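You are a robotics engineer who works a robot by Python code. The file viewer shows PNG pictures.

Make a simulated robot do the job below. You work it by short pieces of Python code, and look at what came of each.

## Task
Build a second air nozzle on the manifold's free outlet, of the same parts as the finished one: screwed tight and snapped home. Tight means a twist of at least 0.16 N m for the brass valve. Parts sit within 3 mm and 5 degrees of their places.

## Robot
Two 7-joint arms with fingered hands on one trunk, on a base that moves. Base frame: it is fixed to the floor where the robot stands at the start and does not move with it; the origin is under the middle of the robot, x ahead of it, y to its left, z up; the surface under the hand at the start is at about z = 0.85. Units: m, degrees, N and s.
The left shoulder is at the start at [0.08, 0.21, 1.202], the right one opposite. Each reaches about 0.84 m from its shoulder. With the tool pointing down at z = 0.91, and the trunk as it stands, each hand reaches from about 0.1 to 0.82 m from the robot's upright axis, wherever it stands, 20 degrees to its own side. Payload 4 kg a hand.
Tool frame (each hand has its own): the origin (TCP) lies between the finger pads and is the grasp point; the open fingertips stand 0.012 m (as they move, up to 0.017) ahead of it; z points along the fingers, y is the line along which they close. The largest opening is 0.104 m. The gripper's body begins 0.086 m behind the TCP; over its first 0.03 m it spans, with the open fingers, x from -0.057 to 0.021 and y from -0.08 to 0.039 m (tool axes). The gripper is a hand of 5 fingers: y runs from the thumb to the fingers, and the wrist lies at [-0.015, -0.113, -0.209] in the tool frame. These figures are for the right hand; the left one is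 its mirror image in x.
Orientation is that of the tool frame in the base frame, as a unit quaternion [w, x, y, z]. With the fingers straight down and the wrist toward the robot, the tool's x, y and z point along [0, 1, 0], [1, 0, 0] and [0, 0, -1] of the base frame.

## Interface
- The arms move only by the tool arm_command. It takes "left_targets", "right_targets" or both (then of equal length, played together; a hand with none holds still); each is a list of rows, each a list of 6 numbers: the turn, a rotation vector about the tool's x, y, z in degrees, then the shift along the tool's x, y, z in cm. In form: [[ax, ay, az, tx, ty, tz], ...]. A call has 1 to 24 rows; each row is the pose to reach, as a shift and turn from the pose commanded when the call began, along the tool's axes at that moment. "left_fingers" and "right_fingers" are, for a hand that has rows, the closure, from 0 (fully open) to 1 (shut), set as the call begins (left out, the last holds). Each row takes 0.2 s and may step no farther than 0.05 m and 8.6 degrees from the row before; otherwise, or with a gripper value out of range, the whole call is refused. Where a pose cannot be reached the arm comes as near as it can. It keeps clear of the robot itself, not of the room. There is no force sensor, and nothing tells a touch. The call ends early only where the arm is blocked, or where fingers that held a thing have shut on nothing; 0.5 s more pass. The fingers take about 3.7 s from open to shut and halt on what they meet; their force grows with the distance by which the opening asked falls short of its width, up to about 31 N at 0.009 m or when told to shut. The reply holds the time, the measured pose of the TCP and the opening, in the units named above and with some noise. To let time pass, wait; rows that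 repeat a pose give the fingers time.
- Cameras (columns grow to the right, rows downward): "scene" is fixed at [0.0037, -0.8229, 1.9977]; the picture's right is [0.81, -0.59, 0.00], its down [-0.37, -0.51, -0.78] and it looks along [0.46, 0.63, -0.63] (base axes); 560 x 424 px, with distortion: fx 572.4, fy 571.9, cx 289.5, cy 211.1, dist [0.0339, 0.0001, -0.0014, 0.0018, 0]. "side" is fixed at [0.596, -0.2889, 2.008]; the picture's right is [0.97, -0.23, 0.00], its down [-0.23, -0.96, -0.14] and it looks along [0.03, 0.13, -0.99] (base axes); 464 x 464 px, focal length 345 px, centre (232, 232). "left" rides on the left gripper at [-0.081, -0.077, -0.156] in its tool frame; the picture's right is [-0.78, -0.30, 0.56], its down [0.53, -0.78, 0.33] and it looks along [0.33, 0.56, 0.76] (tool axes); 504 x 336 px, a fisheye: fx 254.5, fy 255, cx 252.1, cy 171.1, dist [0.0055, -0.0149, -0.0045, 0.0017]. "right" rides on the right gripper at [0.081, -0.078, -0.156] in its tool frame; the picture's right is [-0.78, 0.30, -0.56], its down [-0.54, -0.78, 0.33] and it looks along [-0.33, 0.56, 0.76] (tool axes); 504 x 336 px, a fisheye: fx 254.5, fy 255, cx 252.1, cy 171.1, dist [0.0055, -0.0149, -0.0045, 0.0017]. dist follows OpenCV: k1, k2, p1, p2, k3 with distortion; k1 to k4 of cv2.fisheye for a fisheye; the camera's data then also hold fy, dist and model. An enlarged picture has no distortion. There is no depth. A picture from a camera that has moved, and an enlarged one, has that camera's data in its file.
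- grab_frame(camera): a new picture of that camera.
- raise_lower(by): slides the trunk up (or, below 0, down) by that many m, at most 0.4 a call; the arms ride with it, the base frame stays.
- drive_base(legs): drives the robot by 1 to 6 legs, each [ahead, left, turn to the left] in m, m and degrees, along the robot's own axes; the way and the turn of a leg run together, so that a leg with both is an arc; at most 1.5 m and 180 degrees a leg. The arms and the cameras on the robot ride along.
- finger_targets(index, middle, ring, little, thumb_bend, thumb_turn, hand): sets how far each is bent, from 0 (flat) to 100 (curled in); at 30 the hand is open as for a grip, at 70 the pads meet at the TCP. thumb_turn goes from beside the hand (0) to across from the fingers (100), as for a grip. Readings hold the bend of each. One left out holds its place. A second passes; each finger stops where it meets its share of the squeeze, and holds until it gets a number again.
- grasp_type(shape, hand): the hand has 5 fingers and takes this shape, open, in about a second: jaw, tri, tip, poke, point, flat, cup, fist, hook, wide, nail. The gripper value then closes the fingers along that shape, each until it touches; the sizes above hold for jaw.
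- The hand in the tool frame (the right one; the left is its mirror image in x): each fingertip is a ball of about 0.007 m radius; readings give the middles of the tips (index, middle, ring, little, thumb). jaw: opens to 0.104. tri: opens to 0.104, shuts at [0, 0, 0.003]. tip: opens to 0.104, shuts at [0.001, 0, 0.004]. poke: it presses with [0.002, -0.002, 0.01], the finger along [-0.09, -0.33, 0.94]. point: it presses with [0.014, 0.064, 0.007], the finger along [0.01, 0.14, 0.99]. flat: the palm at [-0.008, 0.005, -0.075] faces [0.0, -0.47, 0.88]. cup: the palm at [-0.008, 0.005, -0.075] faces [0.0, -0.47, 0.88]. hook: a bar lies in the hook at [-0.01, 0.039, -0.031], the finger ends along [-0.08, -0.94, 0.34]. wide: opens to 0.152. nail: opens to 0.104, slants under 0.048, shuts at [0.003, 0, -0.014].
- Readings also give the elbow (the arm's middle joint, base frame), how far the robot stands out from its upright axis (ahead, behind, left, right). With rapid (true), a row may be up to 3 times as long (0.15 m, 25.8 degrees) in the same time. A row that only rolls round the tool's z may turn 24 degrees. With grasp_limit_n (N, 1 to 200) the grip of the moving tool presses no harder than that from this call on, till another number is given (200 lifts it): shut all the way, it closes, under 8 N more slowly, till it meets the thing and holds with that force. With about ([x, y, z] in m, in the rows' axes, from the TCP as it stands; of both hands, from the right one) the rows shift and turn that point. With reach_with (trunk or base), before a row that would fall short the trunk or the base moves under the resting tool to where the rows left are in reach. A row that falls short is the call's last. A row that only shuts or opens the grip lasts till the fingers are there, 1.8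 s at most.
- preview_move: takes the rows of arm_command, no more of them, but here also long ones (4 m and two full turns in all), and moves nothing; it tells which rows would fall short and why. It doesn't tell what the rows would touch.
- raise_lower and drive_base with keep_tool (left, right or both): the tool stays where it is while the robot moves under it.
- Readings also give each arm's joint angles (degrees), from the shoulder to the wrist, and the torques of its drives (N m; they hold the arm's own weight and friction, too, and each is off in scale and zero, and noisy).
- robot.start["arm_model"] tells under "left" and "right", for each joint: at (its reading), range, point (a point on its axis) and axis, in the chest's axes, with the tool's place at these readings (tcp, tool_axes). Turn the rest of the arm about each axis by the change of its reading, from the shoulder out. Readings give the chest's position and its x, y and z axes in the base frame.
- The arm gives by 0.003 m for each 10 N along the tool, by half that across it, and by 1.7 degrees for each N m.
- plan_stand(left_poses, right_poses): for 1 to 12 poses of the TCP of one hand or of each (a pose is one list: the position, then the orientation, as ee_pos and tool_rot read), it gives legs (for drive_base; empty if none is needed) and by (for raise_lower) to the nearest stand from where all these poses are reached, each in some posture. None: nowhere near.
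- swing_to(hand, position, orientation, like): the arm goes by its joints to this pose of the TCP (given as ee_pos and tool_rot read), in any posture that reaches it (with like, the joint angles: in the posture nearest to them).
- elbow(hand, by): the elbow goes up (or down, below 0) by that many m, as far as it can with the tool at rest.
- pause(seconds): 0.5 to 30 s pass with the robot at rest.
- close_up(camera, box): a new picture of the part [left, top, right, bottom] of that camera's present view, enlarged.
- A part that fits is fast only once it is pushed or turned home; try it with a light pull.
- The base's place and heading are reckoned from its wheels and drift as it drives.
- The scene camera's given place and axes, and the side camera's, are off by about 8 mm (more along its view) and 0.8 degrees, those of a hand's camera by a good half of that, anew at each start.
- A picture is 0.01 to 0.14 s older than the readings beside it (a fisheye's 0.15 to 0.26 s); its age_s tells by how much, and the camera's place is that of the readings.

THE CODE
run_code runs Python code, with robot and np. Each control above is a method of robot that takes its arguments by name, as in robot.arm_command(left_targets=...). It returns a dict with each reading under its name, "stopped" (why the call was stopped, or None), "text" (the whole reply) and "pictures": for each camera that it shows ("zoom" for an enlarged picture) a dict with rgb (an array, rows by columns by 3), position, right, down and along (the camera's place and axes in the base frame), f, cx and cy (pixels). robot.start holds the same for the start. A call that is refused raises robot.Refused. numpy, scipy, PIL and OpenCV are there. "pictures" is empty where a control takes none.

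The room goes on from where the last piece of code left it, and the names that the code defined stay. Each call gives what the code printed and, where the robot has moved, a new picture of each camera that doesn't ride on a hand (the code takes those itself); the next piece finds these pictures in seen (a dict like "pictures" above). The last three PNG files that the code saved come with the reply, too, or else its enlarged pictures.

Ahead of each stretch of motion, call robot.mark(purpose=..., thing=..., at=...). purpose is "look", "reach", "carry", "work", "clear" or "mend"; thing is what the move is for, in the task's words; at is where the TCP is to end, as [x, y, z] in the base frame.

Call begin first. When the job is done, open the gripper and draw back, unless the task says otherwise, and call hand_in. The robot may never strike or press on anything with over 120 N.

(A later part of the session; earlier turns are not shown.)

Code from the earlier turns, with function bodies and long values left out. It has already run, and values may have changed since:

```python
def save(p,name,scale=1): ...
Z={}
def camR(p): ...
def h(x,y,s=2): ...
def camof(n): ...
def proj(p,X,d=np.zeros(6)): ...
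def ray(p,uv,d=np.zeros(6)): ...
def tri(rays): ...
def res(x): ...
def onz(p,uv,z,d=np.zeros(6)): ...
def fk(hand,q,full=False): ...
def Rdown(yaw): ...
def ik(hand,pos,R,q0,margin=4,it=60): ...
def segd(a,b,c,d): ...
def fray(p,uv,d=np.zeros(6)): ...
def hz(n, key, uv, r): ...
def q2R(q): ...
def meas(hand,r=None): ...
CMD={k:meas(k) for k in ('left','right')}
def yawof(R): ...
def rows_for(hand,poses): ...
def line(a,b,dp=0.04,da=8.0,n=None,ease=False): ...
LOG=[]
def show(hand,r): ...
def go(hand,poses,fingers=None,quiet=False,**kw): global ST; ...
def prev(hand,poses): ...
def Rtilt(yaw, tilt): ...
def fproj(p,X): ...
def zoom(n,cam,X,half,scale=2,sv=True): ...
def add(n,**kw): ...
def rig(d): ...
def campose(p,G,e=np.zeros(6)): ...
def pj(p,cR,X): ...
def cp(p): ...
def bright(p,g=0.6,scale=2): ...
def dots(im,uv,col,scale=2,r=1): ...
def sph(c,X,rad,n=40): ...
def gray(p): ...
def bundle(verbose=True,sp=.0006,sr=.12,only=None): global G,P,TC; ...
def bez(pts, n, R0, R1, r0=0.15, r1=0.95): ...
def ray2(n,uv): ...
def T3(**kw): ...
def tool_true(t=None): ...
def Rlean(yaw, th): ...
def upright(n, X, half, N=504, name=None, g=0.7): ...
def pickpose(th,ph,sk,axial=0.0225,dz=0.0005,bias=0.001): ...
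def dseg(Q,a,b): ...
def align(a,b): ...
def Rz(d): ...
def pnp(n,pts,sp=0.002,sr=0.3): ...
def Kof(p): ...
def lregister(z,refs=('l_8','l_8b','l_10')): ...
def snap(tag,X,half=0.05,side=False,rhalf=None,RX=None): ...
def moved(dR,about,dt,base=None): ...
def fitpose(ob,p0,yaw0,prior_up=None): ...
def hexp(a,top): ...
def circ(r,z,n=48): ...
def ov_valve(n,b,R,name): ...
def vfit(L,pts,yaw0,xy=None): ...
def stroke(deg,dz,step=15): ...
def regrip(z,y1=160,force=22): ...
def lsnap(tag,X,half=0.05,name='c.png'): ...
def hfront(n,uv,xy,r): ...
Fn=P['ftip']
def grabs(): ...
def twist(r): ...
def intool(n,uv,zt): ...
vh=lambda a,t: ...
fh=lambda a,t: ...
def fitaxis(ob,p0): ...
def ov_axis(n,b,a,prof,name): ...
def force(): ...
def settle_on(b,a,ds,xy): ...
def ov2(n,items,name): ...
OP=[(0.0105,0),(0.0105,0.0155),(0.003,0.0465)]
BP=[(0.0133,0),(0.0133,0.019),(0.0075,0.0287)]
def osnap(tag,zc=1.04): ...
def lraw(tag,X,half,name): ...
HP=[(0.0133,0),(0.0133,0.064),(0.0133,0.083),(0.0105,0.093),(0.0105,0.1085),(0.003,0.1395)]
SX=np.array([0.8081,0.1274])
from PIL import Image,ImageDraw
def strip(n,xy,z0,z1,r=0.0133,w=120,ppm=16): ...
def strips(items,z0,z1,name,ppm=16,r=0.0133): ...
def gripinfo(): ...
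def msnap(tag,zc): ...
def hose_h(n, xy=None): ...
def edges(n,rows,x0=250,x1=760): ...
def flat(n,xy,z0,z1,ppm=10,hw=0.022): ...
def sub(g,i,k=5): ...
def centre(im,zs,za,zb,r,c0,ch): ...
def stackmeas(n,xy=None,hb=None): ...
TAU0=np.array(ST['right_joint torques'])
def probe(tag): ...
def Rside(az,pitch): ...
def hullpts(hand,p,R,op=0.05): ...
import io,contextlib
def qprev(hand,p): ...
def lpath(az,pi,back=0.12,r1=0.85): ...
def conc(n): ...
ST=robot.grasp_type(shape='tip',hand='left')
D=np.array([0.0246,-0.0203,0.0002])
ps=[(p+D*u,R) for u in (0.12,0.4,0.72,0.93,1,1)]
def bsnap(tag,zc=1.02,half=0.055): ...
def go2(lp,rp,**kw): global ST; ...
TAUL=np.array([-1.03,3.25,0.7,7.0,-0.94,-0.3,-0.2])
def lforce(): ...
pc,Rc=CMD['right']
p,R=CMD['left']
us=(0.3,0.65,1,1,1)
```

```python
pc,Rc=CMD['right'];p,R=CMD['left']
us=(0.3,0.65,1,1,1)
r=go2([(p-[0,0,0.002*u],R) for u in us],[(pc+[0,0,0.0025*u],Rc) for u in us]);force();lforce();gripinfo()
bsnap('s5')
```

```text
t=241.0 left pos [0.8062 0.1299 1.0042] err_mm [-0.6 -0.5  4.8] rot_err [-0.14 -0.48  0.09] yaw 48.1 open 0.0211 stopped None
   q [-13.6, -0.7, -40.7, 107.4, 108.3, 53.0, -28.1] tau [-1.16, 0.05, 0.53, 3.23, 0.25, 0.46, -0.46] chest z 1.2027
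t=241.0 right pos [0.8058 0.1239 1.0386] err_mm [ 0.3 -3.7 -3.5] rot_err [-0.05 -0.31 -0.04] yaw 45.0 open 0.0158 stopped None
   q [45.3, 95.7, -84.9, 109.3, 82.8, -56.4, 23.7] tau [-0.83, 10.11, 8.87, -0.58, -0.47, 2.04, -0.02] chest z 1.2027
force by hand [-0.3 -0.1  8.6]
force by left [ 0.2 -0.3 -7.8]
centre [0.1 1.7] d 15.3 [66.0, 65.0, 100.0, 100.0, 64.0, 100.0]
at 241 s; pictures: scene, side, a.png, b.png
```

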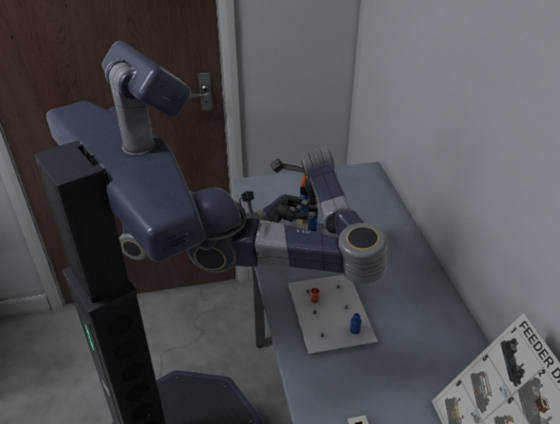

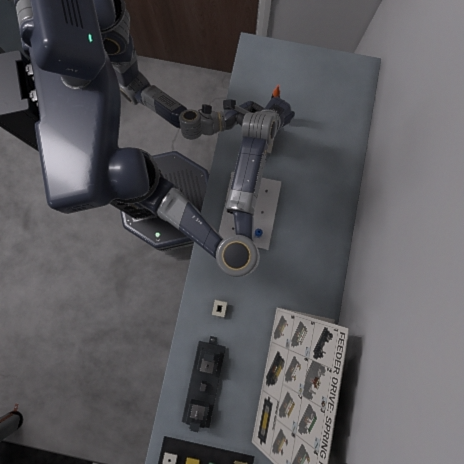

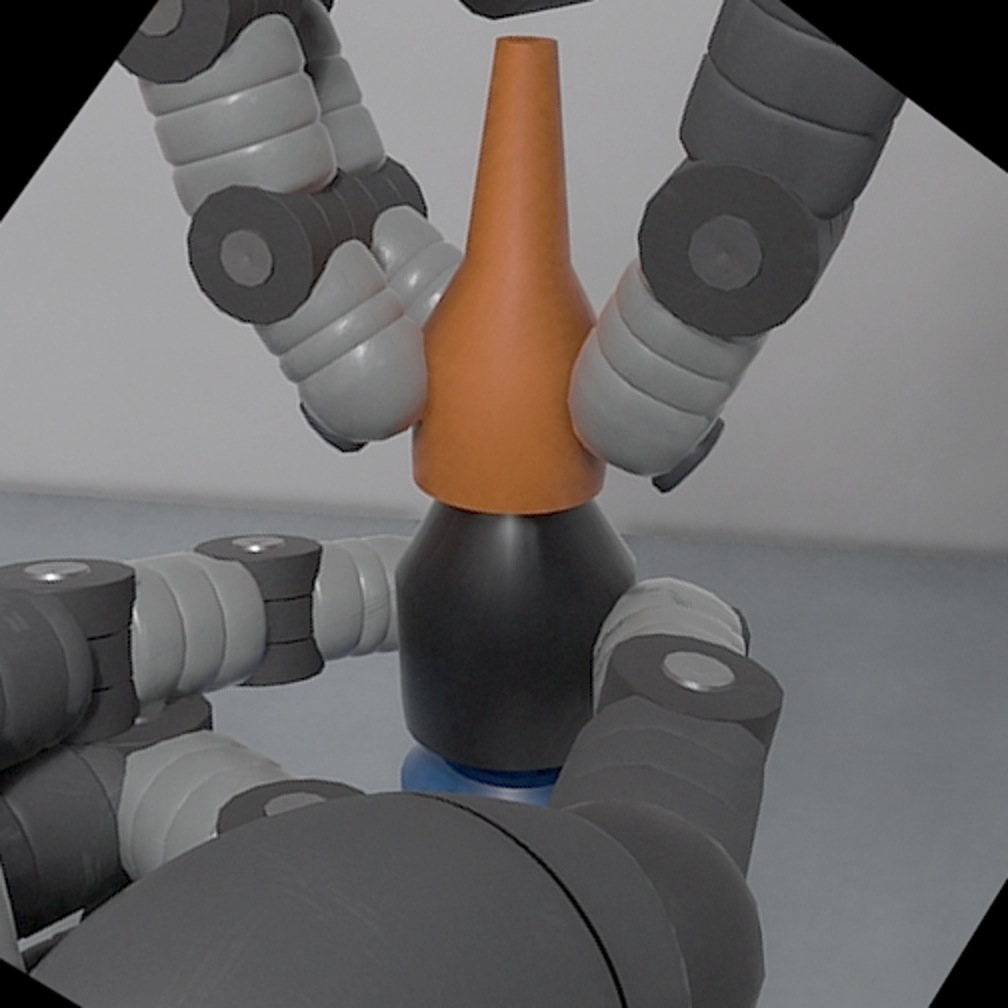

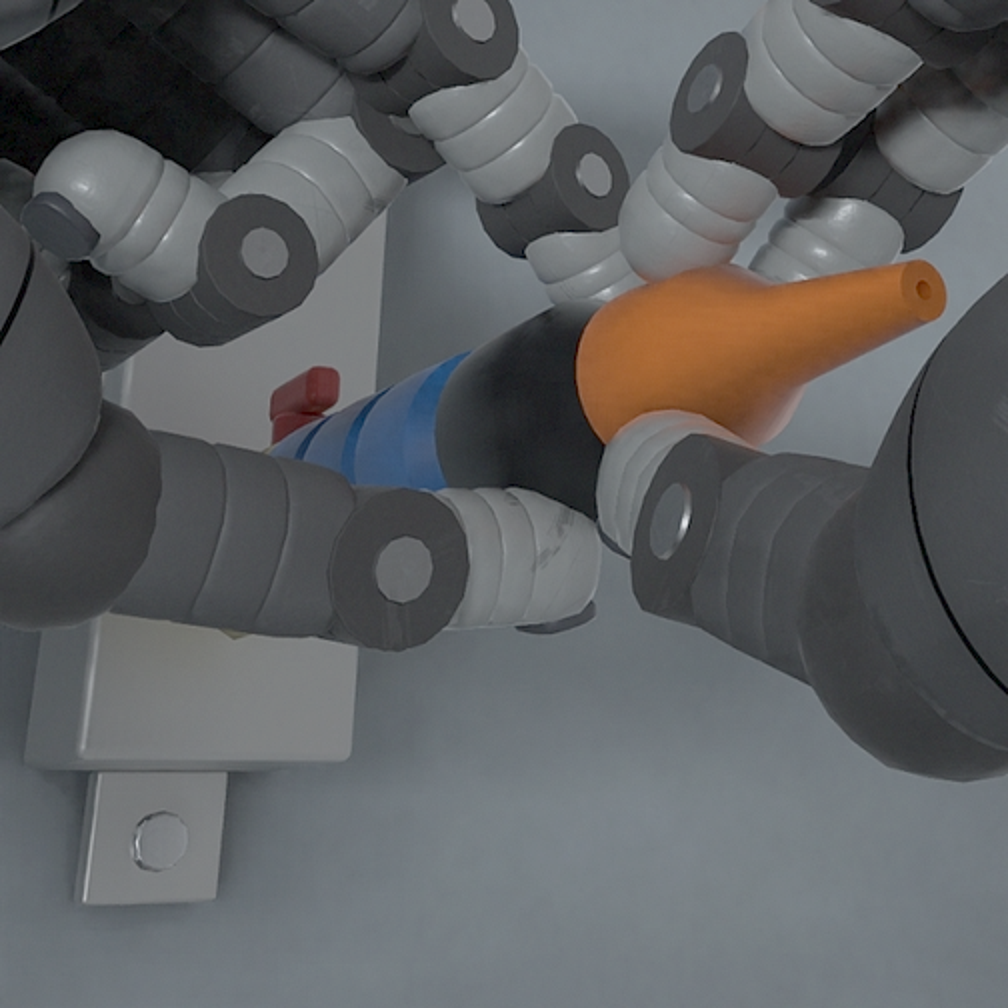

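```python
z=zoom('l_s5z','left',np.r_[SX,1.017],0.034,sv=False);upright('l_s5z',np.r_[SX,1.017],0.03,name='a.png',g=0.45)
z=zoom('sc_s5','scene',np.r_[SX,0.97],0.09,sv=False);bright(z).save('b.png')
z=zoom('l_s5w','left',np.r_[SX,0.96],0.11,sv=False);upright('l_s5w',np.r_[SX,0.96],0.10,name='c.png',g=0.6);
```

```text
l_s5z [221, 166, 314, 258] 1305.3 166.7 29.1 [0.6451 0.1708 1.1   ]
sc_s5 [289, 185, 352, 249] 3755.4 76.7 171.2 [ 0.0037 -0.8229  1.9977]
l_s5w [89, 117, 345, 336] 367.3 337.6 127.7 [0.6451 0.1708 1.1   ]
at 241 s; pictures: a.png, b.png, c.png
```

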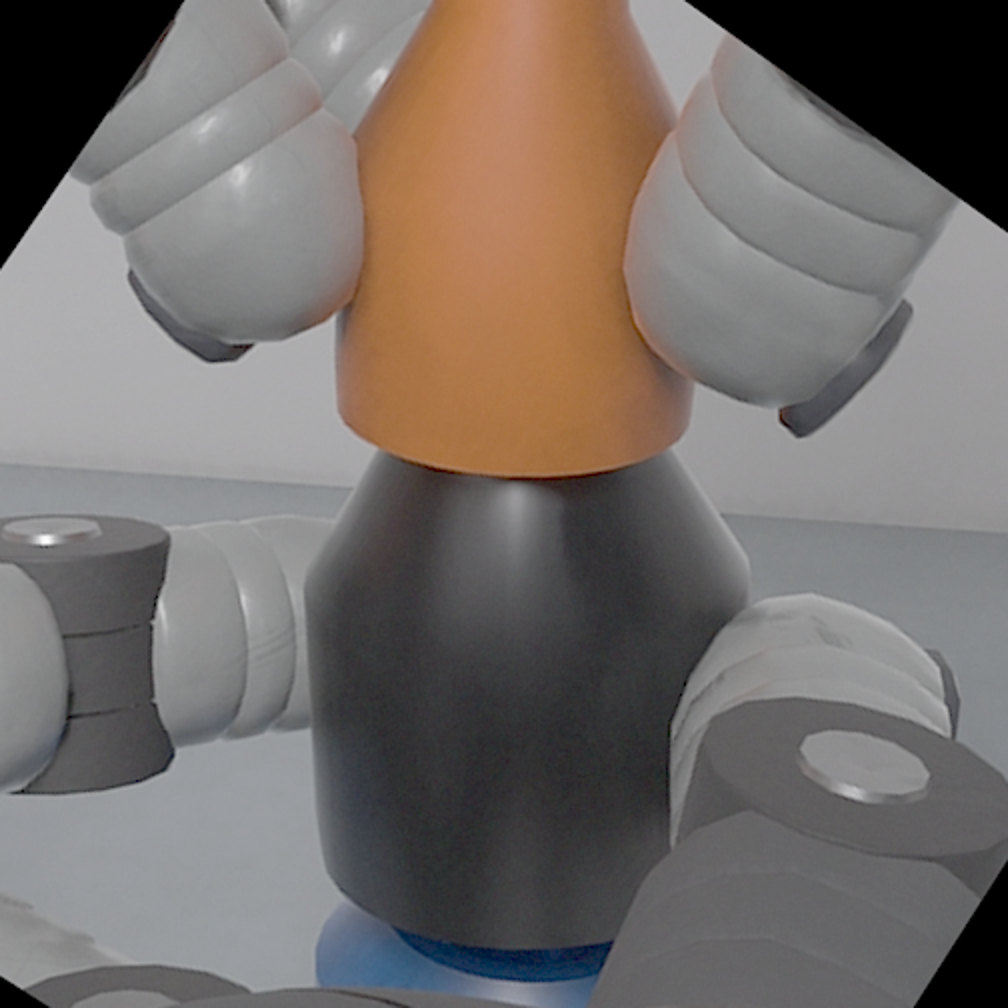

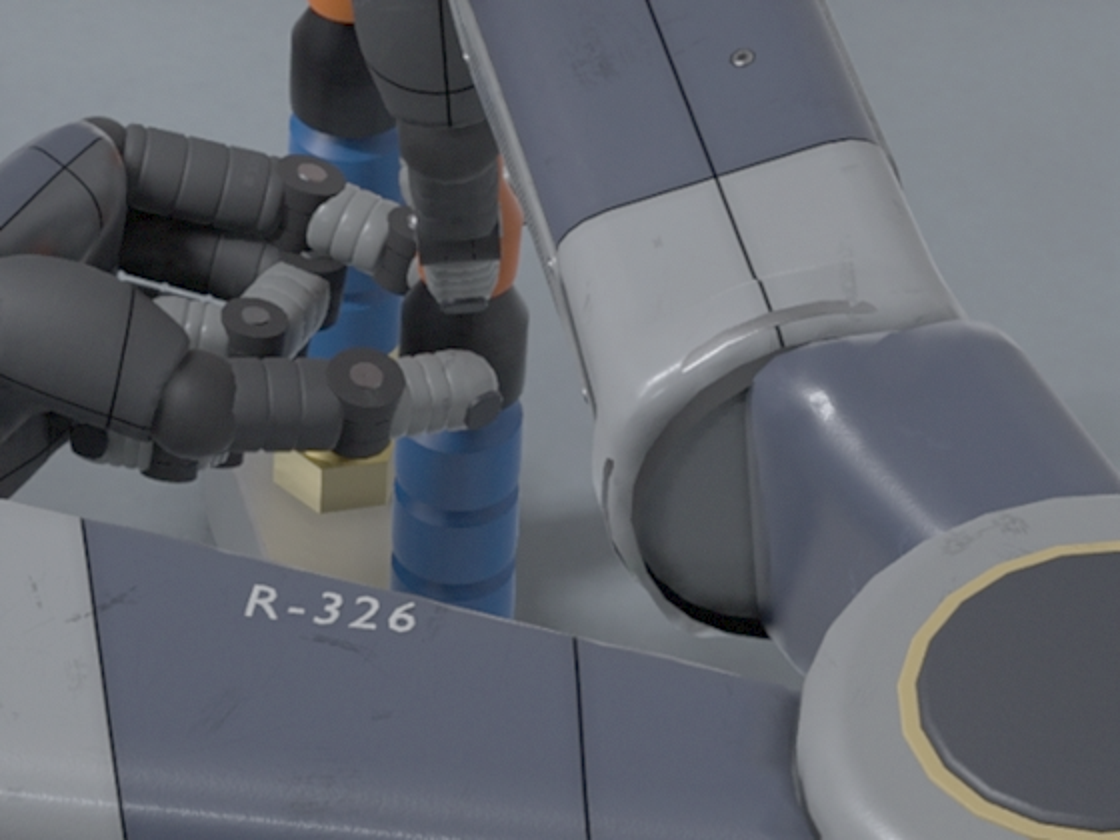

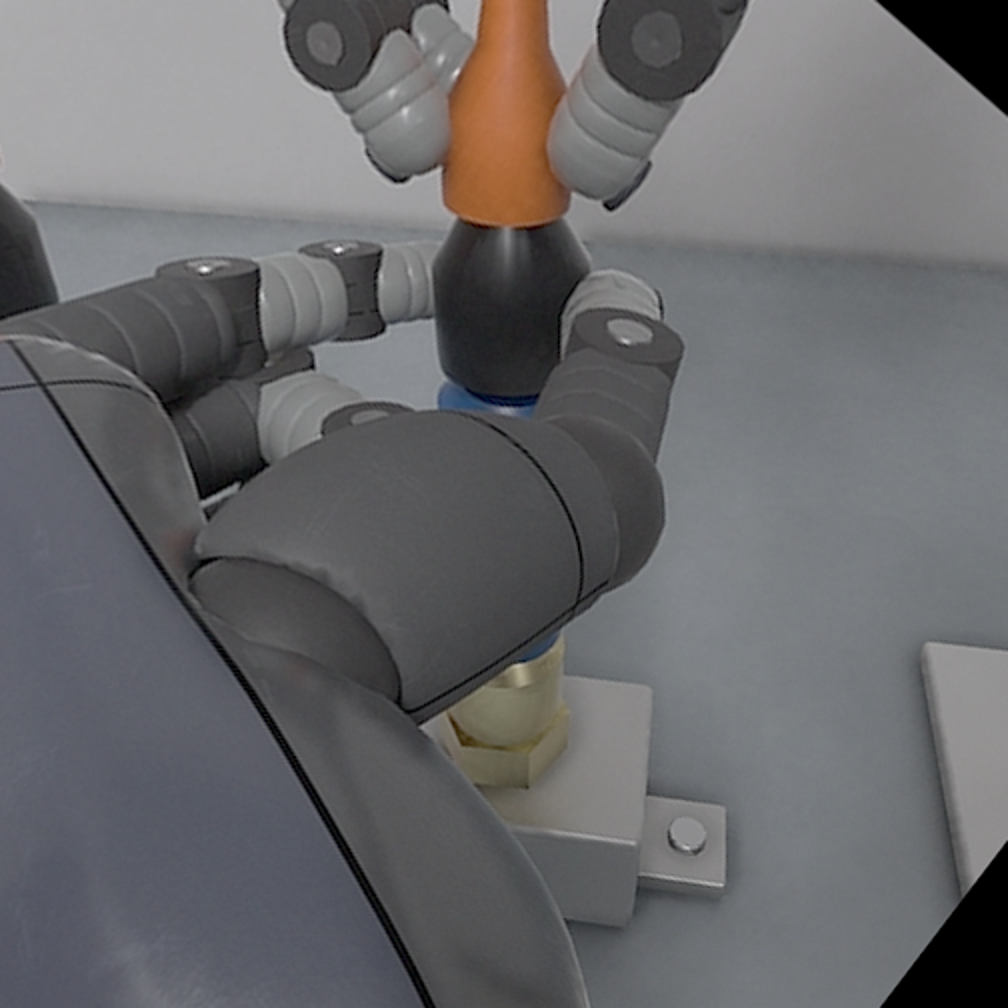

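```python
pc,Rc=CMD['right'];p,R=CMD['left']
us=(0.25,0.55,0.85,1,1,1)
r=go2([(p+[0,0,0.0068*u],R) for u in us],[(pc-[0,0,0.0042*u],Rc) for u in us]);force();lforce();gripinfo()
bsnap('s6')
z=zoom('l_s6z','left',np.r_[SX,1.017],0.034,sv=False);upright('l_s6z',np.r_[SX,1.017],0.03,name='c.png',g=0.45);
```

```text
t=242.3 left pos [0.8067 0.131  1.0076] err_mm [-0.1  0.6  1.4] rot_err [-0.06 -0.08  0.36] yaw 48.4 open 0.0207 stopped None
   q [-13.7, -0.1, -40.8, 107.8, 109.7, 54.0, -29.4] tau [-2.24, 3.45, -0.46, 6.6, -0.76, -0.77, -0.25] chest z 1.2027
t=242.3 right pos [0.8084 0.1262 1.0373] err_mm [ 2.9 -1.4 -0.6] rot_err [-0.16 -0.26 -0.04] yaw 45.0 open 0.0162 stopped None
   q [45.4, 95.5, -85.0, 109.3, 82.6, -56.2, 23.6] tau [-1.25, 8.96, 6.04, -0.51, -0.49, 1.41, -0.03] chest z 1.2027
force by hand [1.3 1.4 0.2]
force by left [-0.4 -2.5 -0.2]
centre [0.1 1.7] d 15.3 [67.0, 66.0, 100.0, 100.0, 64.0, 100.0]
l_s6z [220, 169, 312, 261] 1314.1 174.3 10.6 [0.6478 0.1709 1.1035]
at 242 s; pictures: scene, side, a.png, b.png, c.png
```

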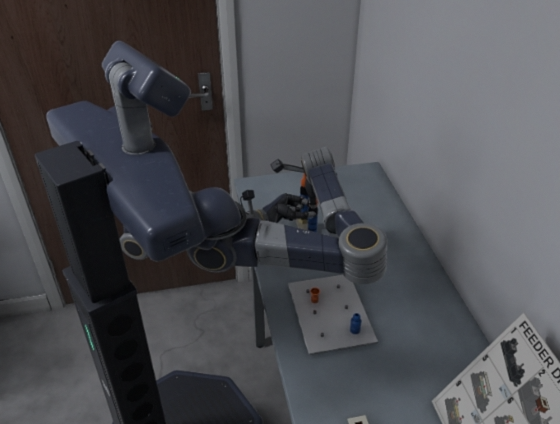

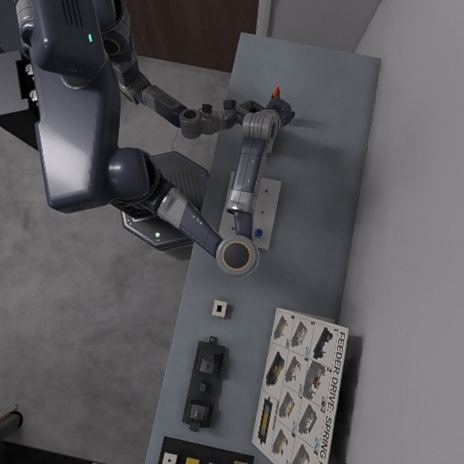

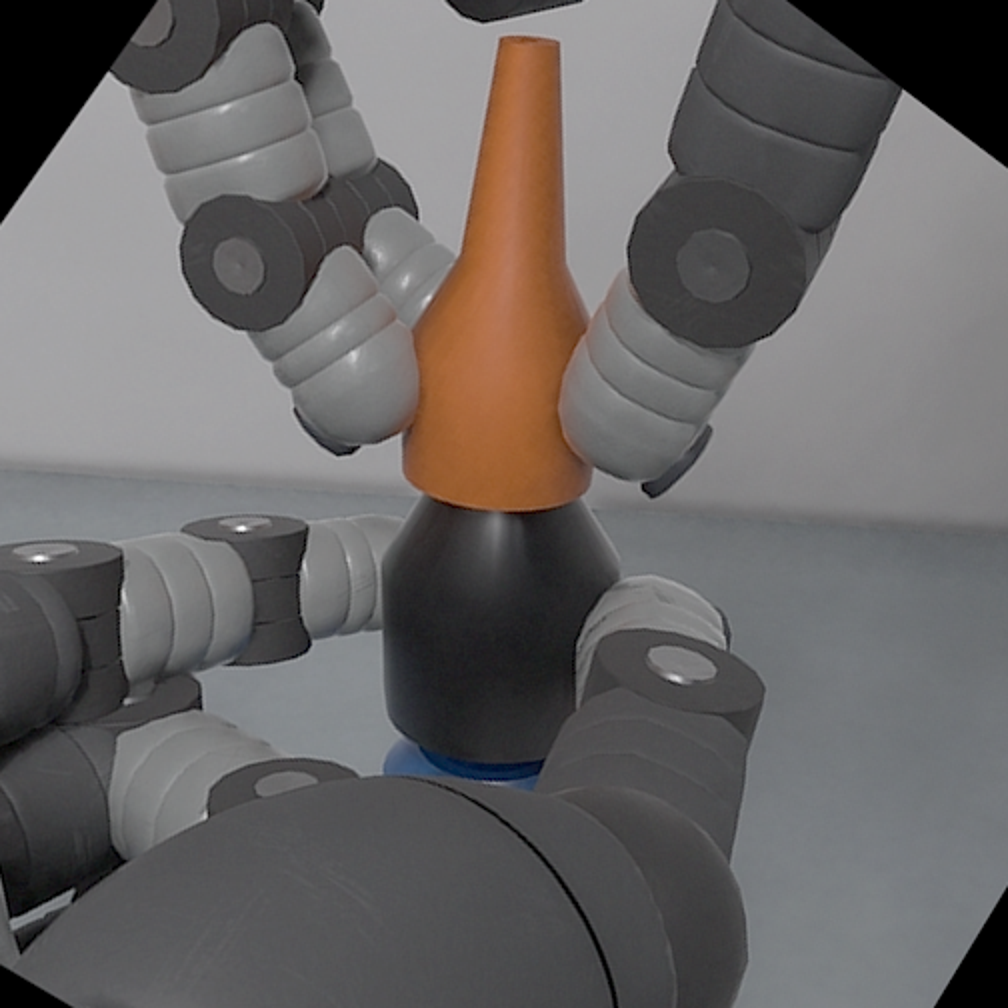

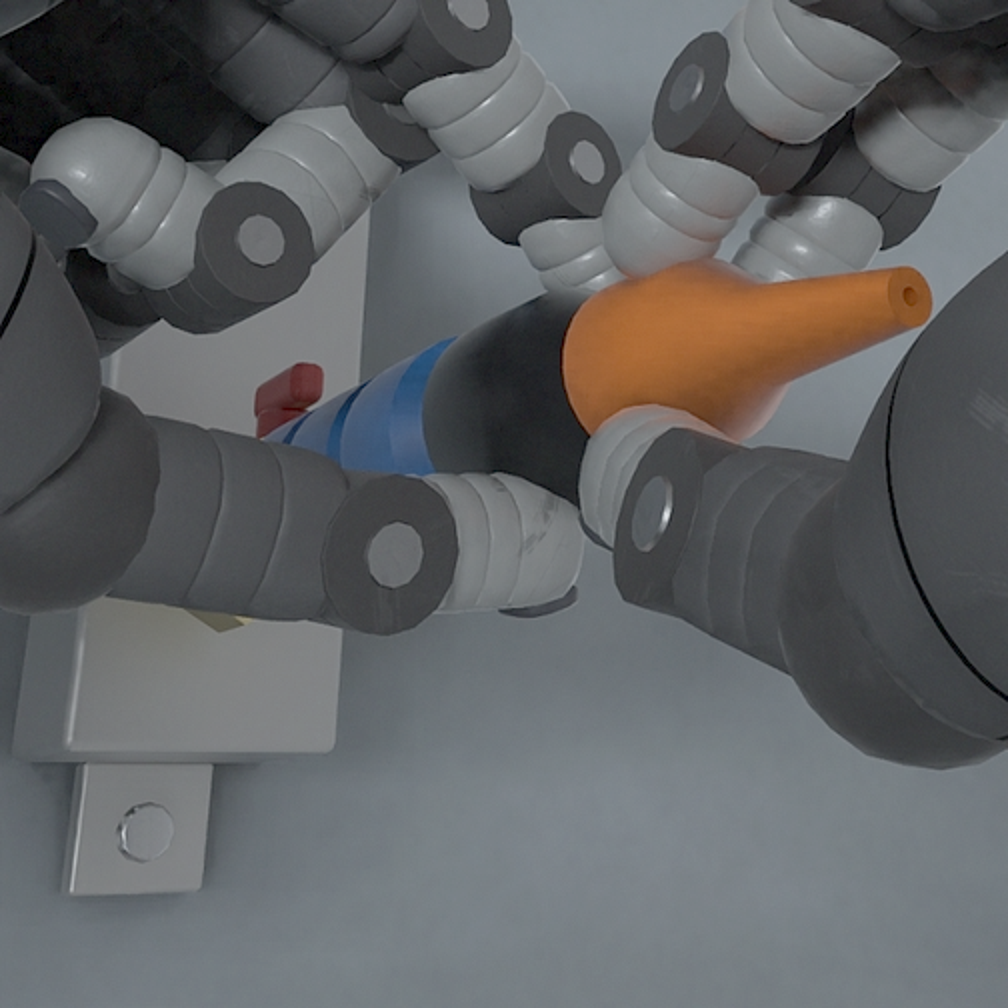

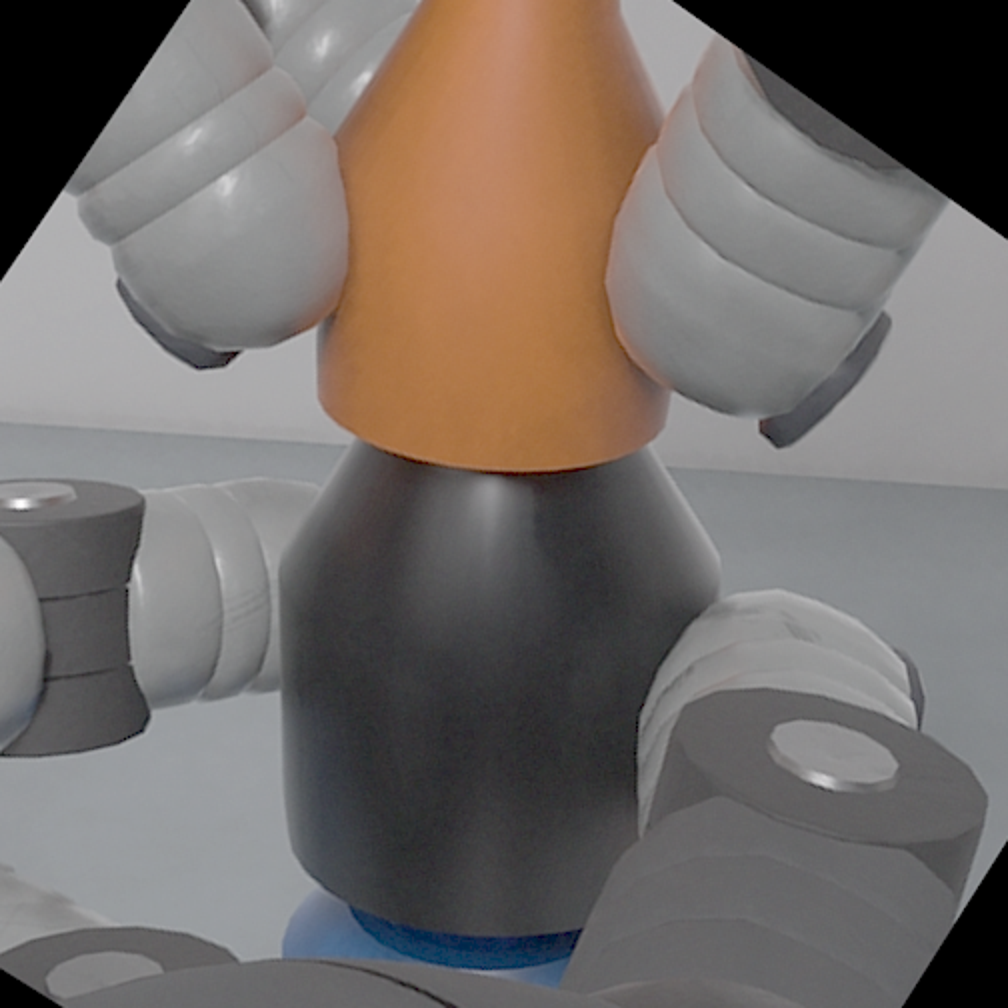

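```python
import inspect
bsnap('t0')
force();lforce();gripinfo()
print({k:v for k,v in ST.items() if k not in('pictures','text')})
```

```text
force by hand [1.3 1.4 0.2]
force by left [-0.4 -2.5 -0.2]
centre [0.1 1.7] d 15.3 [67.0, 66.0, 100.0, 100.0, 64.0, 100.0]
{'stopped': None, 't': 242.3, 'left_ee_pos': [0.8067, 0.131, 1.0076], 'left_tool_rot': [0.626, 0.264, 0.694, -0.238], 'left_opening': 0.0207, 'left_shape': 'tip', 'left_bend': [64.0, 100.0, 100.0, 100.0, 59.0, 100.0], 'left_fingertips': [[0.0003, 0.0138, 0.0046], [0.0079, -0.0023, -0.0587], [0.0256, -0.0037, -0.0663], [0.037, -0.0057, -0.0703], [0.0007, -0.0211, 0.0033]], 'left_joint angles': [-13.7, -0.1, -40.8, 107.8, 109.7, 54.0, -29.4], 'left_joint torques': [-2.24, 3.45, -0.46, 6.6, -0.76, -0.77, -0.25], 'left_elbow': [0.4098, 0.4157, 0.9045], 'right_ee_pos': [0.8084, 0.1262, 1.0373], 'right_tool_rot': [0.003, 0.383, 0.924, 0.017], 'right_opening': 0.0162, 'right_shape': 'tri', 'right_bend': [67.0, 66.0, 100.0, 100.0, 64.0, 100.0], 'right_fingertips': [[0.0095, 0.0139, 0.0035], [-0.0087, 0.0143, 0.0026], [-0.0251, -0.004, -0.066], [-0.0376, -0.0057, -0.0712], [0.0, -0.0136, 0.0009]], 'right_joint angles': [45.4, 95.5, -85.0, 109.3, 82.6, -56.2, 23.6], 'right_joint torques': [-1.25, 8.96, 6.04, -0.51, -0.49, 1.41, -0.03], 'right_elbow': [0.6185, -0.249, 1.2301], "left joints allow a turn about the tool's z of": [260.0, -60.0], "right joints allow a turn about the tool's z of": [150.0, -180.0], 'trunk travel left (down, up)': [-0.577, 0.263], 'robot x, y, heading': [0.3426, 0.1878, 0.1], 'stands out': [0.523, 0.27, 0.297, 0.499], 'chest position': [0.345, 0.1873, 1.2027], 'chest axes': [[1.0, 0.0025, -0.002], [-0.0024, 1.0, 0.0006], [0.002, -0.0006, 1.0]]}
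at 242 s; pictures: a.png, b.png
```

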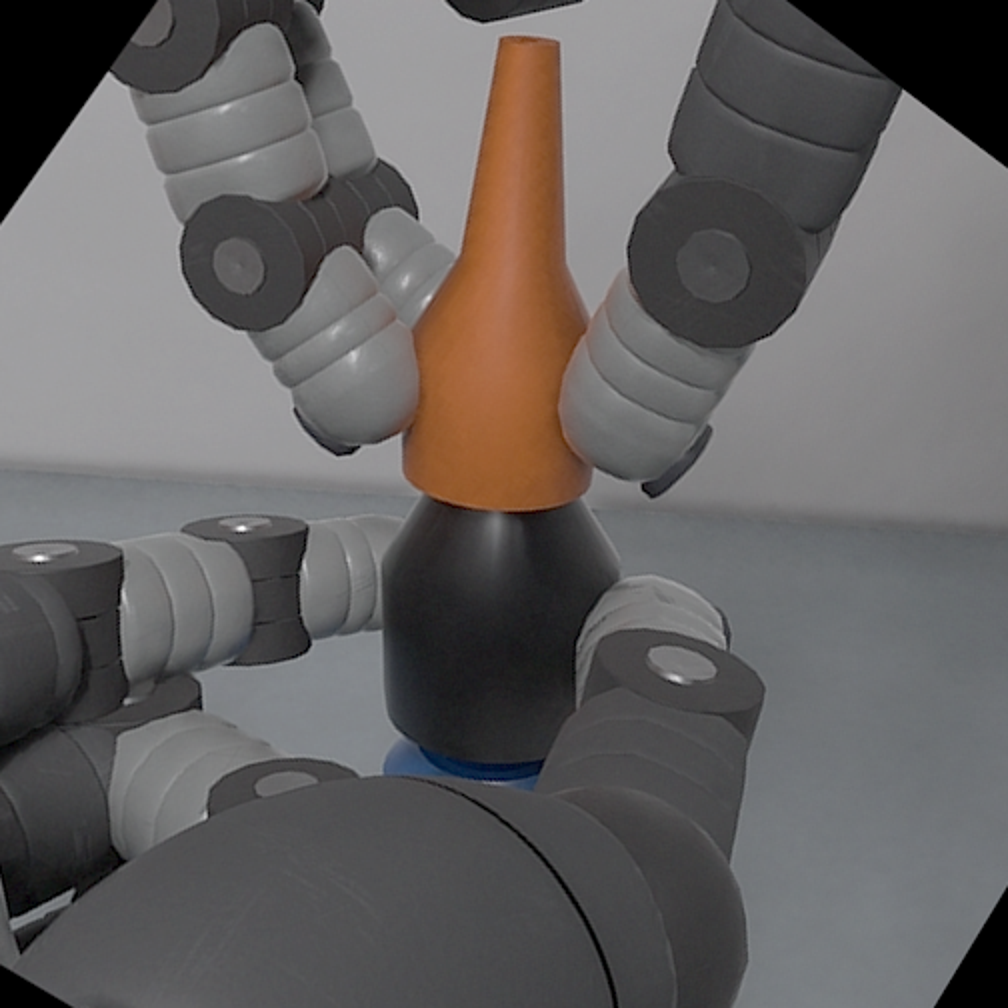

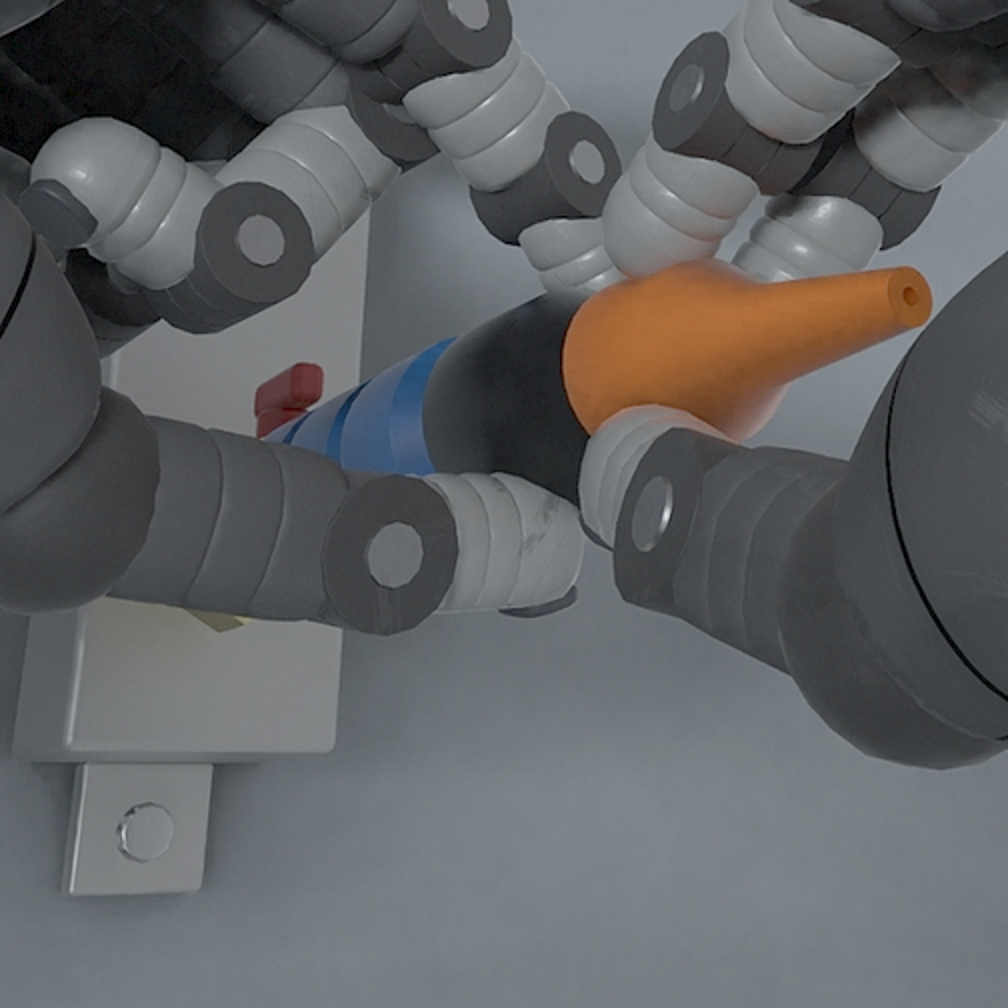

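```python
def Fof(s):
    p_,Rt_,pts,axs=fk('right',s['right_joint angles'],True);Jv=np.cross(axs,p_-pts);w=1/np.array([.4,.5,.5,.5,.15,.15,.05])
    return np.linalg.lstsq(Jv*w[:,None],(np.array(s['right_joint torques'])-TAU0)*w,rcond=None)[0]
byt={}
for n,z in Z.items(): byt.setdefault(z.get('t'),[]).append(n)
for h,c,s in LOG:
    if s['t']>85:
        print(s['t'],h[0],np.round(c[0],4),'m',s[h+'_ee_pos'],'op',s[h+'_opening'],s[h+'_shape'],'F',Fof(s).round(1),byt.get(s['t'],''))
print(OP);print(BP);print(HP)
```

```text
m [0.8074, 0.1296, 0.9137] op 0.0167 tri F [ 0.4 -2.6  9.9] ['l_30', 'l_30u']
118.9 r [0.8071 0.1279 0.9135] m [0.8082, 0.1282, 0.9126] op 0.0167 tri F [-3.  -3.7  3. ] ['r_31', 'l_31', 'l_31u']
120.4 r [0.8071 0.1279 0.9135] m [0.8078, 0.1282, 0.9125] op 0.0164 tri F [-2.  -4.1  4.7] ['r_32', 'l_32', 'l_32u']
122.0 r [0.8071 0.1279 0.9135] m [0.808, 0.1299, 0.9117] op 0.0163 tri F [-3.  -5.4  8.4] ['r_33', 'l_33', 'l_33u']
123.7 r [0.8071 0.1279 0.9135] m [0.8064, 0.127, 0.9114] op 0.0143 tri F [ 1.  -2.2  7.6] ['r_34', 'l_34', 'l_34u']
125.3 r [0.8071 0.1279 0.9135] m [0.806, 0.1275, 0.912] op 0.0524 tri F [-2.6 -3.3  7.9] ['l_35', 'l_35u']
126.6 r [0.8071 0.1279 0.9135] m [0.8067, 0.1275, 0.9141] op 0.0389 tri F [-1.8 -3.4  5.9] 
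128.3 r [0.8071 0.1279 0.9135] m [0.8071, 0.1279, 0.9128] op 0.0169 tri F [-3.3 -3.7  6.5] 
130.8 r [0.8079 0.1284 0.9135] m [0.8047, 0.1256, 0.912] op 0.0129 tri F [9.  5.  5.3] ['r_36', 'l_36', 'l_36u']
132.5 r [0.8079 0.1284 0.9135] m [0.8084, 0.1283, 0.9129] op 0.052 tri F [-2.7 -3.4  8.1] 
137.6 r [ 0.7431 -0.1005  0.9105] m [0.7432, -0.1008, 0.9116] op 0.0476 tri F [-2.8  1.6  2.7] ['r_40', 'l_40', 'l_40u']
139.5 r [ 0.7434 -0.0991  0.9105] m [0.7428, -0.0992, 0.9113] op 0.0209 tri F [-2.7  2.   3.1] ['r_41', 'l_41', 'l_41u']
143.7 r [0.8071 0.1279 1.0073] m [0.8088, 0.1279, 1.0068] op 0.0167 tri F [-1.2 -1.2  1.9] ['r_42', 'l_42', 'l_42u']
146.2 r [0.805  0.1267 0.9852] m [0.8056, 0.128, 0.9851] op 0.017 tri F [-3.  -2.6  0.9] ['r_43', 'l_43', 'l_43u']
147.6 r [0.8065 0.1277 0.9752] m [0.807, 0.1272, 0.9803] op 0.0171 tri F [-3.2 -1.5 -9.1] ['r_44', 'l_44', 'l_44u']
148.7 r [0.8065 0.1277 0.9837] m [0.8067, 0.1285, 0.9811] op 0.017 tri F [-2.1 -4.5  4.9] ['l_45', 'l_45u']
150.0 r [0.8065 0.1277 0.9817] m [0.8063, 0.1261, 0.9805] op 0.0447 tri F [-1.4 -0.9  1.3] 
155.4 r [ 0.6749 -0.1261  0.8738] m [0.6755, -0.1277, 0.8728] op 0.0452 tri F [-3.5  2.8  4.4] ['r_50', 'l_50', 'l_50u']
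157.7 r [ 0.6772 -0.1257  0.8738] m [0.6769, -0.126, 0.8738] op 0.0177 tri F [-3.4  3.1  3.1] ['r_51', 'l_51', 'l_51u']
162.3 r [0.8071 0.1279 1.034 ] m [0.8074, 0.1283, 1.0324] op 0.0158 tri F [-0.4 -0.5  0.5] ['r_52', 'l_52', 'l_52u']
164.0 r [0.8087 0.1271 1.0125] m [0.8096, 0.126, 1.0127] op 0.0156 tri F [-0.5 -0.2  0.5] ['r_53', 'l_53', 'l_53u']
165.5 r [0.8087 0.1271 1.    ] m [0.8099, 0.1281, 1.0055] op 0.0161 tri F [  2.7   1.9 -14.7] ['r_54', 'l_54', 'l_54u']
166.6 r [0.8081 0.1271 1.0092] m [0.8099, 0.1277, 1.0068] op 0.0159 tri F [-2.5 -2.8  6.9] ['l_55', 'l_55u']
167.9 r [0.8081 0.1271 1.0067] m [0.8081, 0.1274, 1.0063] op 0.0392 tri F [-0.9 -0.7  0.7] 
172.9 r [ 0.6347 -0.0975  0.8722] m [0.6352, -0.0982, 0.8712] op 0.0397 tri F [-5.5  2.8  1.7] ['l_60s', 'l_60su', 'r_60', 'l_60', 'l_60u']
175.2 r [ 0.6342 -0.0978  0.8692] m [0.6322, -0.0985, 0.8709] op 0.0094 tri F [-3.6  3.8 -2.2] ['r_61', 'l_61', 'l_61u']
180.3 r [0.8071 0.1279 1.056 ] m [0.8072, 0.127, 1.057] op 0.0086 tri F [-0.8 -0.9  1.3] ['r_o1', 'l_o1', 'l_o1u', 'l_o1w', 'l_o1wu', 'r_o1z', 'l_o1z', 'l_o1zu', 'r_o1b']
181.4 r [0.8085 0.1273 1.0442] m [0.8089, 0.128, 1.0447] op 0.0086 tri F [-0.2 -0.4  0.5] ['r_o2', 'l_o2', 'l_o2u', 'r_o2b', 'r_o2c', 'l_o2c', 'l_o2cu']
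182.9 r [0.8079 0.1278 1.0332] m [0.8085, 0.1282, 1.0361] op 0.0085 tri F [-0.3  0.7 -8.1] ['r_o3', 'l_o3', 'l_o3u']
184.1 r [0.8079 0.1278 1.0272] m [0.807, 0.1276, 1.0312] op 0.0084 tri F [-0.5 -0.7 -8.9] ['r_o4', 'l_o4', 'l_o4u']
185.5 r [0.8079 0.1278 1.0352] m [0.8093, 0.1282, 1.0342] op 0.008 tri F [-0.3  0.1  0.1] ['r_o5', 'l_o5', 'l_o5u', 'l_o5w', 'l_o5wu', 'l_o5m', 'l_o5mu', 'l_o5t', 'l_o5tu', 'r_o5b', 'r_o5c', 'l_o5c', 'l_o5cu', 'l_o5v', 'l_o5vu']
187.9 r [0.8048 0.1297 1.056 ] m [0.8052, 0.1301, 1.0548] op 0.0086 tri F [-0.3 -0.7  0.8] ['r_m1', 'l_m1', 'l_m1u', 'l_m1v', 'l_m1vu', 'l_m1t', 'l_m1tu', 'r_m1v', 'r_m1t']
189.2 r [0.807  0.1294 1.0492] m [0.8076, 0.1297, 1.0484] op 0.0079 tri F [ 0.3  0.3 -0.3] ['r_m2', 'l_m2', 'l_m2u', 'r_m2z']
191.2 r [0.8074 0.1292 1.0352] m [0.8084, 0.1286, 1.0358] op 0.0079 tri F [-0.3 -0.2  0.3] ['r_m3', 'l_m3', 'l_m3u', 'r_m3z', 'l_m3v', 'l_m3vu']
192.8 r [0.8071 0.1292 1.0254] m [0.8082, 0.1285, 1.0301] op 0.0079 tri F [ -0.4   1.2 -12. ] ['r_m4', 'l_m4', 'l_m4u', 'r_m4z']
194.1 r [0.8071 0.1292 1.0332] m [0.8059, 0.1303, 1.0318] op 0.0079 tri F [-0.9 -0.7  1.1] ['l_m5', 'l_m5u', 'l_m5v', 'l_m5vu', 'r_m5z']
195.6 r [0.8071 0.1292 1.0357] m [0.8065, 0.129, 1.036] op 0.0087 tri F [-0.9 -0.8  1.3] ['l_m6', 'l_m6u', 'l_m6v', 'l_m6vu', 'l_fa', 'l_fb', 'l_fc', 'l_fcu', 'l_m6h', 'l_m6hu', 'r_m6h']
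196.4 r [0.8071 0.1292 1.0315] m [0.8078, 0.1301, 1.0319] op 0.008 tri F [-0.8 -1.1 -1.3] 
197.9 r [0.8071 0.1292 1.0315] m [0.807, 0.1296, 1.0306] op 0.0384 tri F [-1.  -1.1  1.2] ['l_m7', 'l_m7u', 'l_m7t', 'l_m7tu', 'r_m7z']
199.8 r [0.8075 0.1282 1.0358] m [0.8074, 0.1286, 1.0362] op 0.0105 tri F [-0.4 -0.4  0.9] ['l_m8', 'l_m8u', 'l_m8t', 'l_m8tu', 'r_m8z']
202.0 r [0.8071 0.1279 1.0858] m [0.8077, 0.1282, 1.0873] op 0.0104 tri F [-0.6 -0.7  1.4] ['l_m9', 'l_m9u', 'l_m9t', 'l_m9tu', 'r_m9z']
203.5 r [0.8056 0.1281 1.0503] m [0.8059, 0.1289, 1.0504] op 0.0105 tri F [-0.6 -0.4  1.3] ['l_n1', 'l_n1u', 'l_n1v', 'l_n1vu', 'r_n1z']
205.4 r [0.806  0.1274 1.0339] m [0.8057, 0.1281, 1.035] op 0.0102 tri F [-1.3 -0.8 -0.1] ['l_n2', 'l_n2u', 'l_n2v', 'l_n2vu', 'r_n2z']
206.6 r [0.8063 0.1273 1.0254] m [0.8065, 0.128, 1.0311] op 0.0108 tri F [  0.3   1.1 -13.2] ['l_n3', 'l_n3u', 'l_n3v', 'l_n3vu', 'r_n3z']
208.1 r [0.8063 0.1273 1.0324] m [0.8077, 0.127, 1.0317] op 0.0386 tri F [-1.2 -0.8  1.5] ['l_n4', 'l_n4u', 'l_n4v', 'l_n4vu', 'r_n4z', 'l_n4t', 'l_n4tu', 'r_n4t', 'l_n4t2', 'l_n4t2u']
210.2 r [0.8065 0.1275 1.0392] m [0.8086, 0.1263, 1.0391] op 0.014 tri F [-0.6 -0.1  2. ] ['l_n5', 'l_n5u', 'l_n5v', 'l_n5vu', 'r_n5z', 'l_n5t', 'l_n5tu']
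211.1 r [0.8065 0.1275 1.0422] m [0.8064, 0.1266, 1.0416] op 0.0137 tri F [-1.  -0.6  2.7] ['l_n6', 'l_n6u', 'l_n6v', 'l_n6vu', 'r_n6z', 'l_n6t', 'l_n6tu']
211.8 r [0.8065 0.1275 1.0447] m [0.8066, 0.1267, 1.043] op 0.0137 tri F [-1.  -1.   2.2] ['l_n7', 'l_n7u', 'l_n7v', 'l_n7vu', 'r_n7z', 'l_n7t', 'l_n7tu']
213.5 r [0.8065 0.1275 1.0368] m [0.8079, 0.1272, 1.0366] op 0.0234 tri F [-0.5 -0.1  0.3] 
215.6 r [0.8065 0.1275 1.0368] m [0.8077, 0.1269, 1.0367] op 0.0141 tri F [0.1 0.4 0.7] ['l_p1', 'l_p1u', 'l_p1v', 'l_p1vu', 'r_p1z', 'l_p1t', 'l_p1tu']
217.0 r [0.8065 0.1275 1.0398] m [0.8068, 0.1275, 1.0381] op 0.0144 tri F [ 0.3  0.7 -0.2] ['l_p2', 'l_p2u', 'l_p2v', 'l_p2vu', 'r_p2z', 'l_p2t', 'l_p2tu']
218.5 r [0.8057 0.1273 1.0638] m [0.805, 0.1274, 1.0632] op 0.0144 tri F [-0.4 -0.2  0.6] ['l_q1', 'l_q1u', 'l_q1v', 'l_q1vu', 'r_q1z']
219.8 r [0.8057 0.1277 1.0523] m [0.8055, 0.1287, 1.0516] op 0.0143 tri F [0. 0. 0.] ['l_q2', 'l_q2u', 'l_q2v', 'l_q2vu', 'r_q2z']
221.8 r [0.8055 0.1276 1.0343] m [0.8059, 0.1278, 1.0363] op 0.0143 tri F [ 0.1 -0.6 -3.1] ['l_q3', 'l_q3u', 'l_q3v', 'l_q3vu', 'l_q3t', 'l_q3tu', 'r_q3z']
222.7 r [0.8055 0.1276 1.0318] m [0.8059, 0.1285, 1.0355] op 0.0144 tri F [-0.7  0.1 -6.5] ['l_q4', 'l_q4u', 'l_q4v', 'l_q4vu', 'l_q4t', 'l_q4tu', 'r_q4z']
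223.6 r [0.8055 0.1276 1.0293] m [0.805, 0.1289, 1.0337] op 0.0146 tri F [-0.8  0.1 -8.8] ['l_q5', 'l_q5u', 'l_q5v', 'l_q5vu', 'l_q5t', 'l_q5tu', 'r_q5z']
224.4 r [0.8055 0.1276 1.0341] m [0.8048, 0.1283, 1.0342] op 0.0149 tri F [-2.1 -1.8 -0.9] 
233.8 l [0.7822 0.1507 1.0042] m [0.7811, 0.1513, 1.0043] op 0.0497 tip F [-1.2 -1.9 -1.5] ['l_s1', 'l_s1u', 'r_s1']
235.3 l [0.8068 0.1304 1.0044] m [0.8058, 0.1329, 1.0056] op 0.0374 tip F [-0.8 -1.8 -2.3] ['l_s2', 'l_s2u', 'r_s2']
238.0 l [0.8068 0.1304 1.0044] m [0.8077, 0.1316, 1.0056] op 0.0203 tip F [-0.2 -1.4 -2.2] ['l_s3', 'l_s3u', 'r_s3']
238.7 r [0.8055 0.1276 1.0346] m [0.8054, 0.1276, 1.0345] op 0.0163 tri F [ 0.7  0.2 -1.2] 
[(0.0105, 0), (0.0105, 0.0155), (0.003, 0.0465)]
[(0.0133, 0), (0.0133, 0.019), (0.0075, 0.0287)]
[(0.0133, 0), (0.0133, 0.064), (0.0133, 0.083), (0.0105, 0.093), (0.0105, 0.1085), (0.003, 0.1395)]
at 242 s; pictures: none, as the robot has not moved
```

```python
def row(names,xy,z0,z1,name,g=0.6):
    ims=[]
    for n in names:
        xy_=Fn if n.startswith('l_f') else xy
        im,zs,us=flat(n,xy_,z0,z1)
        im=(255*(np.clip(im,0,255)/255)**g).astype(np.uint8)[:,50:390]
        I=Image.fromarray(im);ImageDraw.Draw(I).text((5,5),n,fill='yellow');ims.append(np.array(I))
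    Image.fromarray(np.hstack(ims)).save(name)
row(['l_o2','l_o3','l_o4','l_o5'],SX,0.985,1.085,'a.png')
row(['l_m1','l_m4','l_n4','l_fc'],SX,0.985,1.1,'b.png')
```

```text
at 242 s; pictures: a.png, b.png
```

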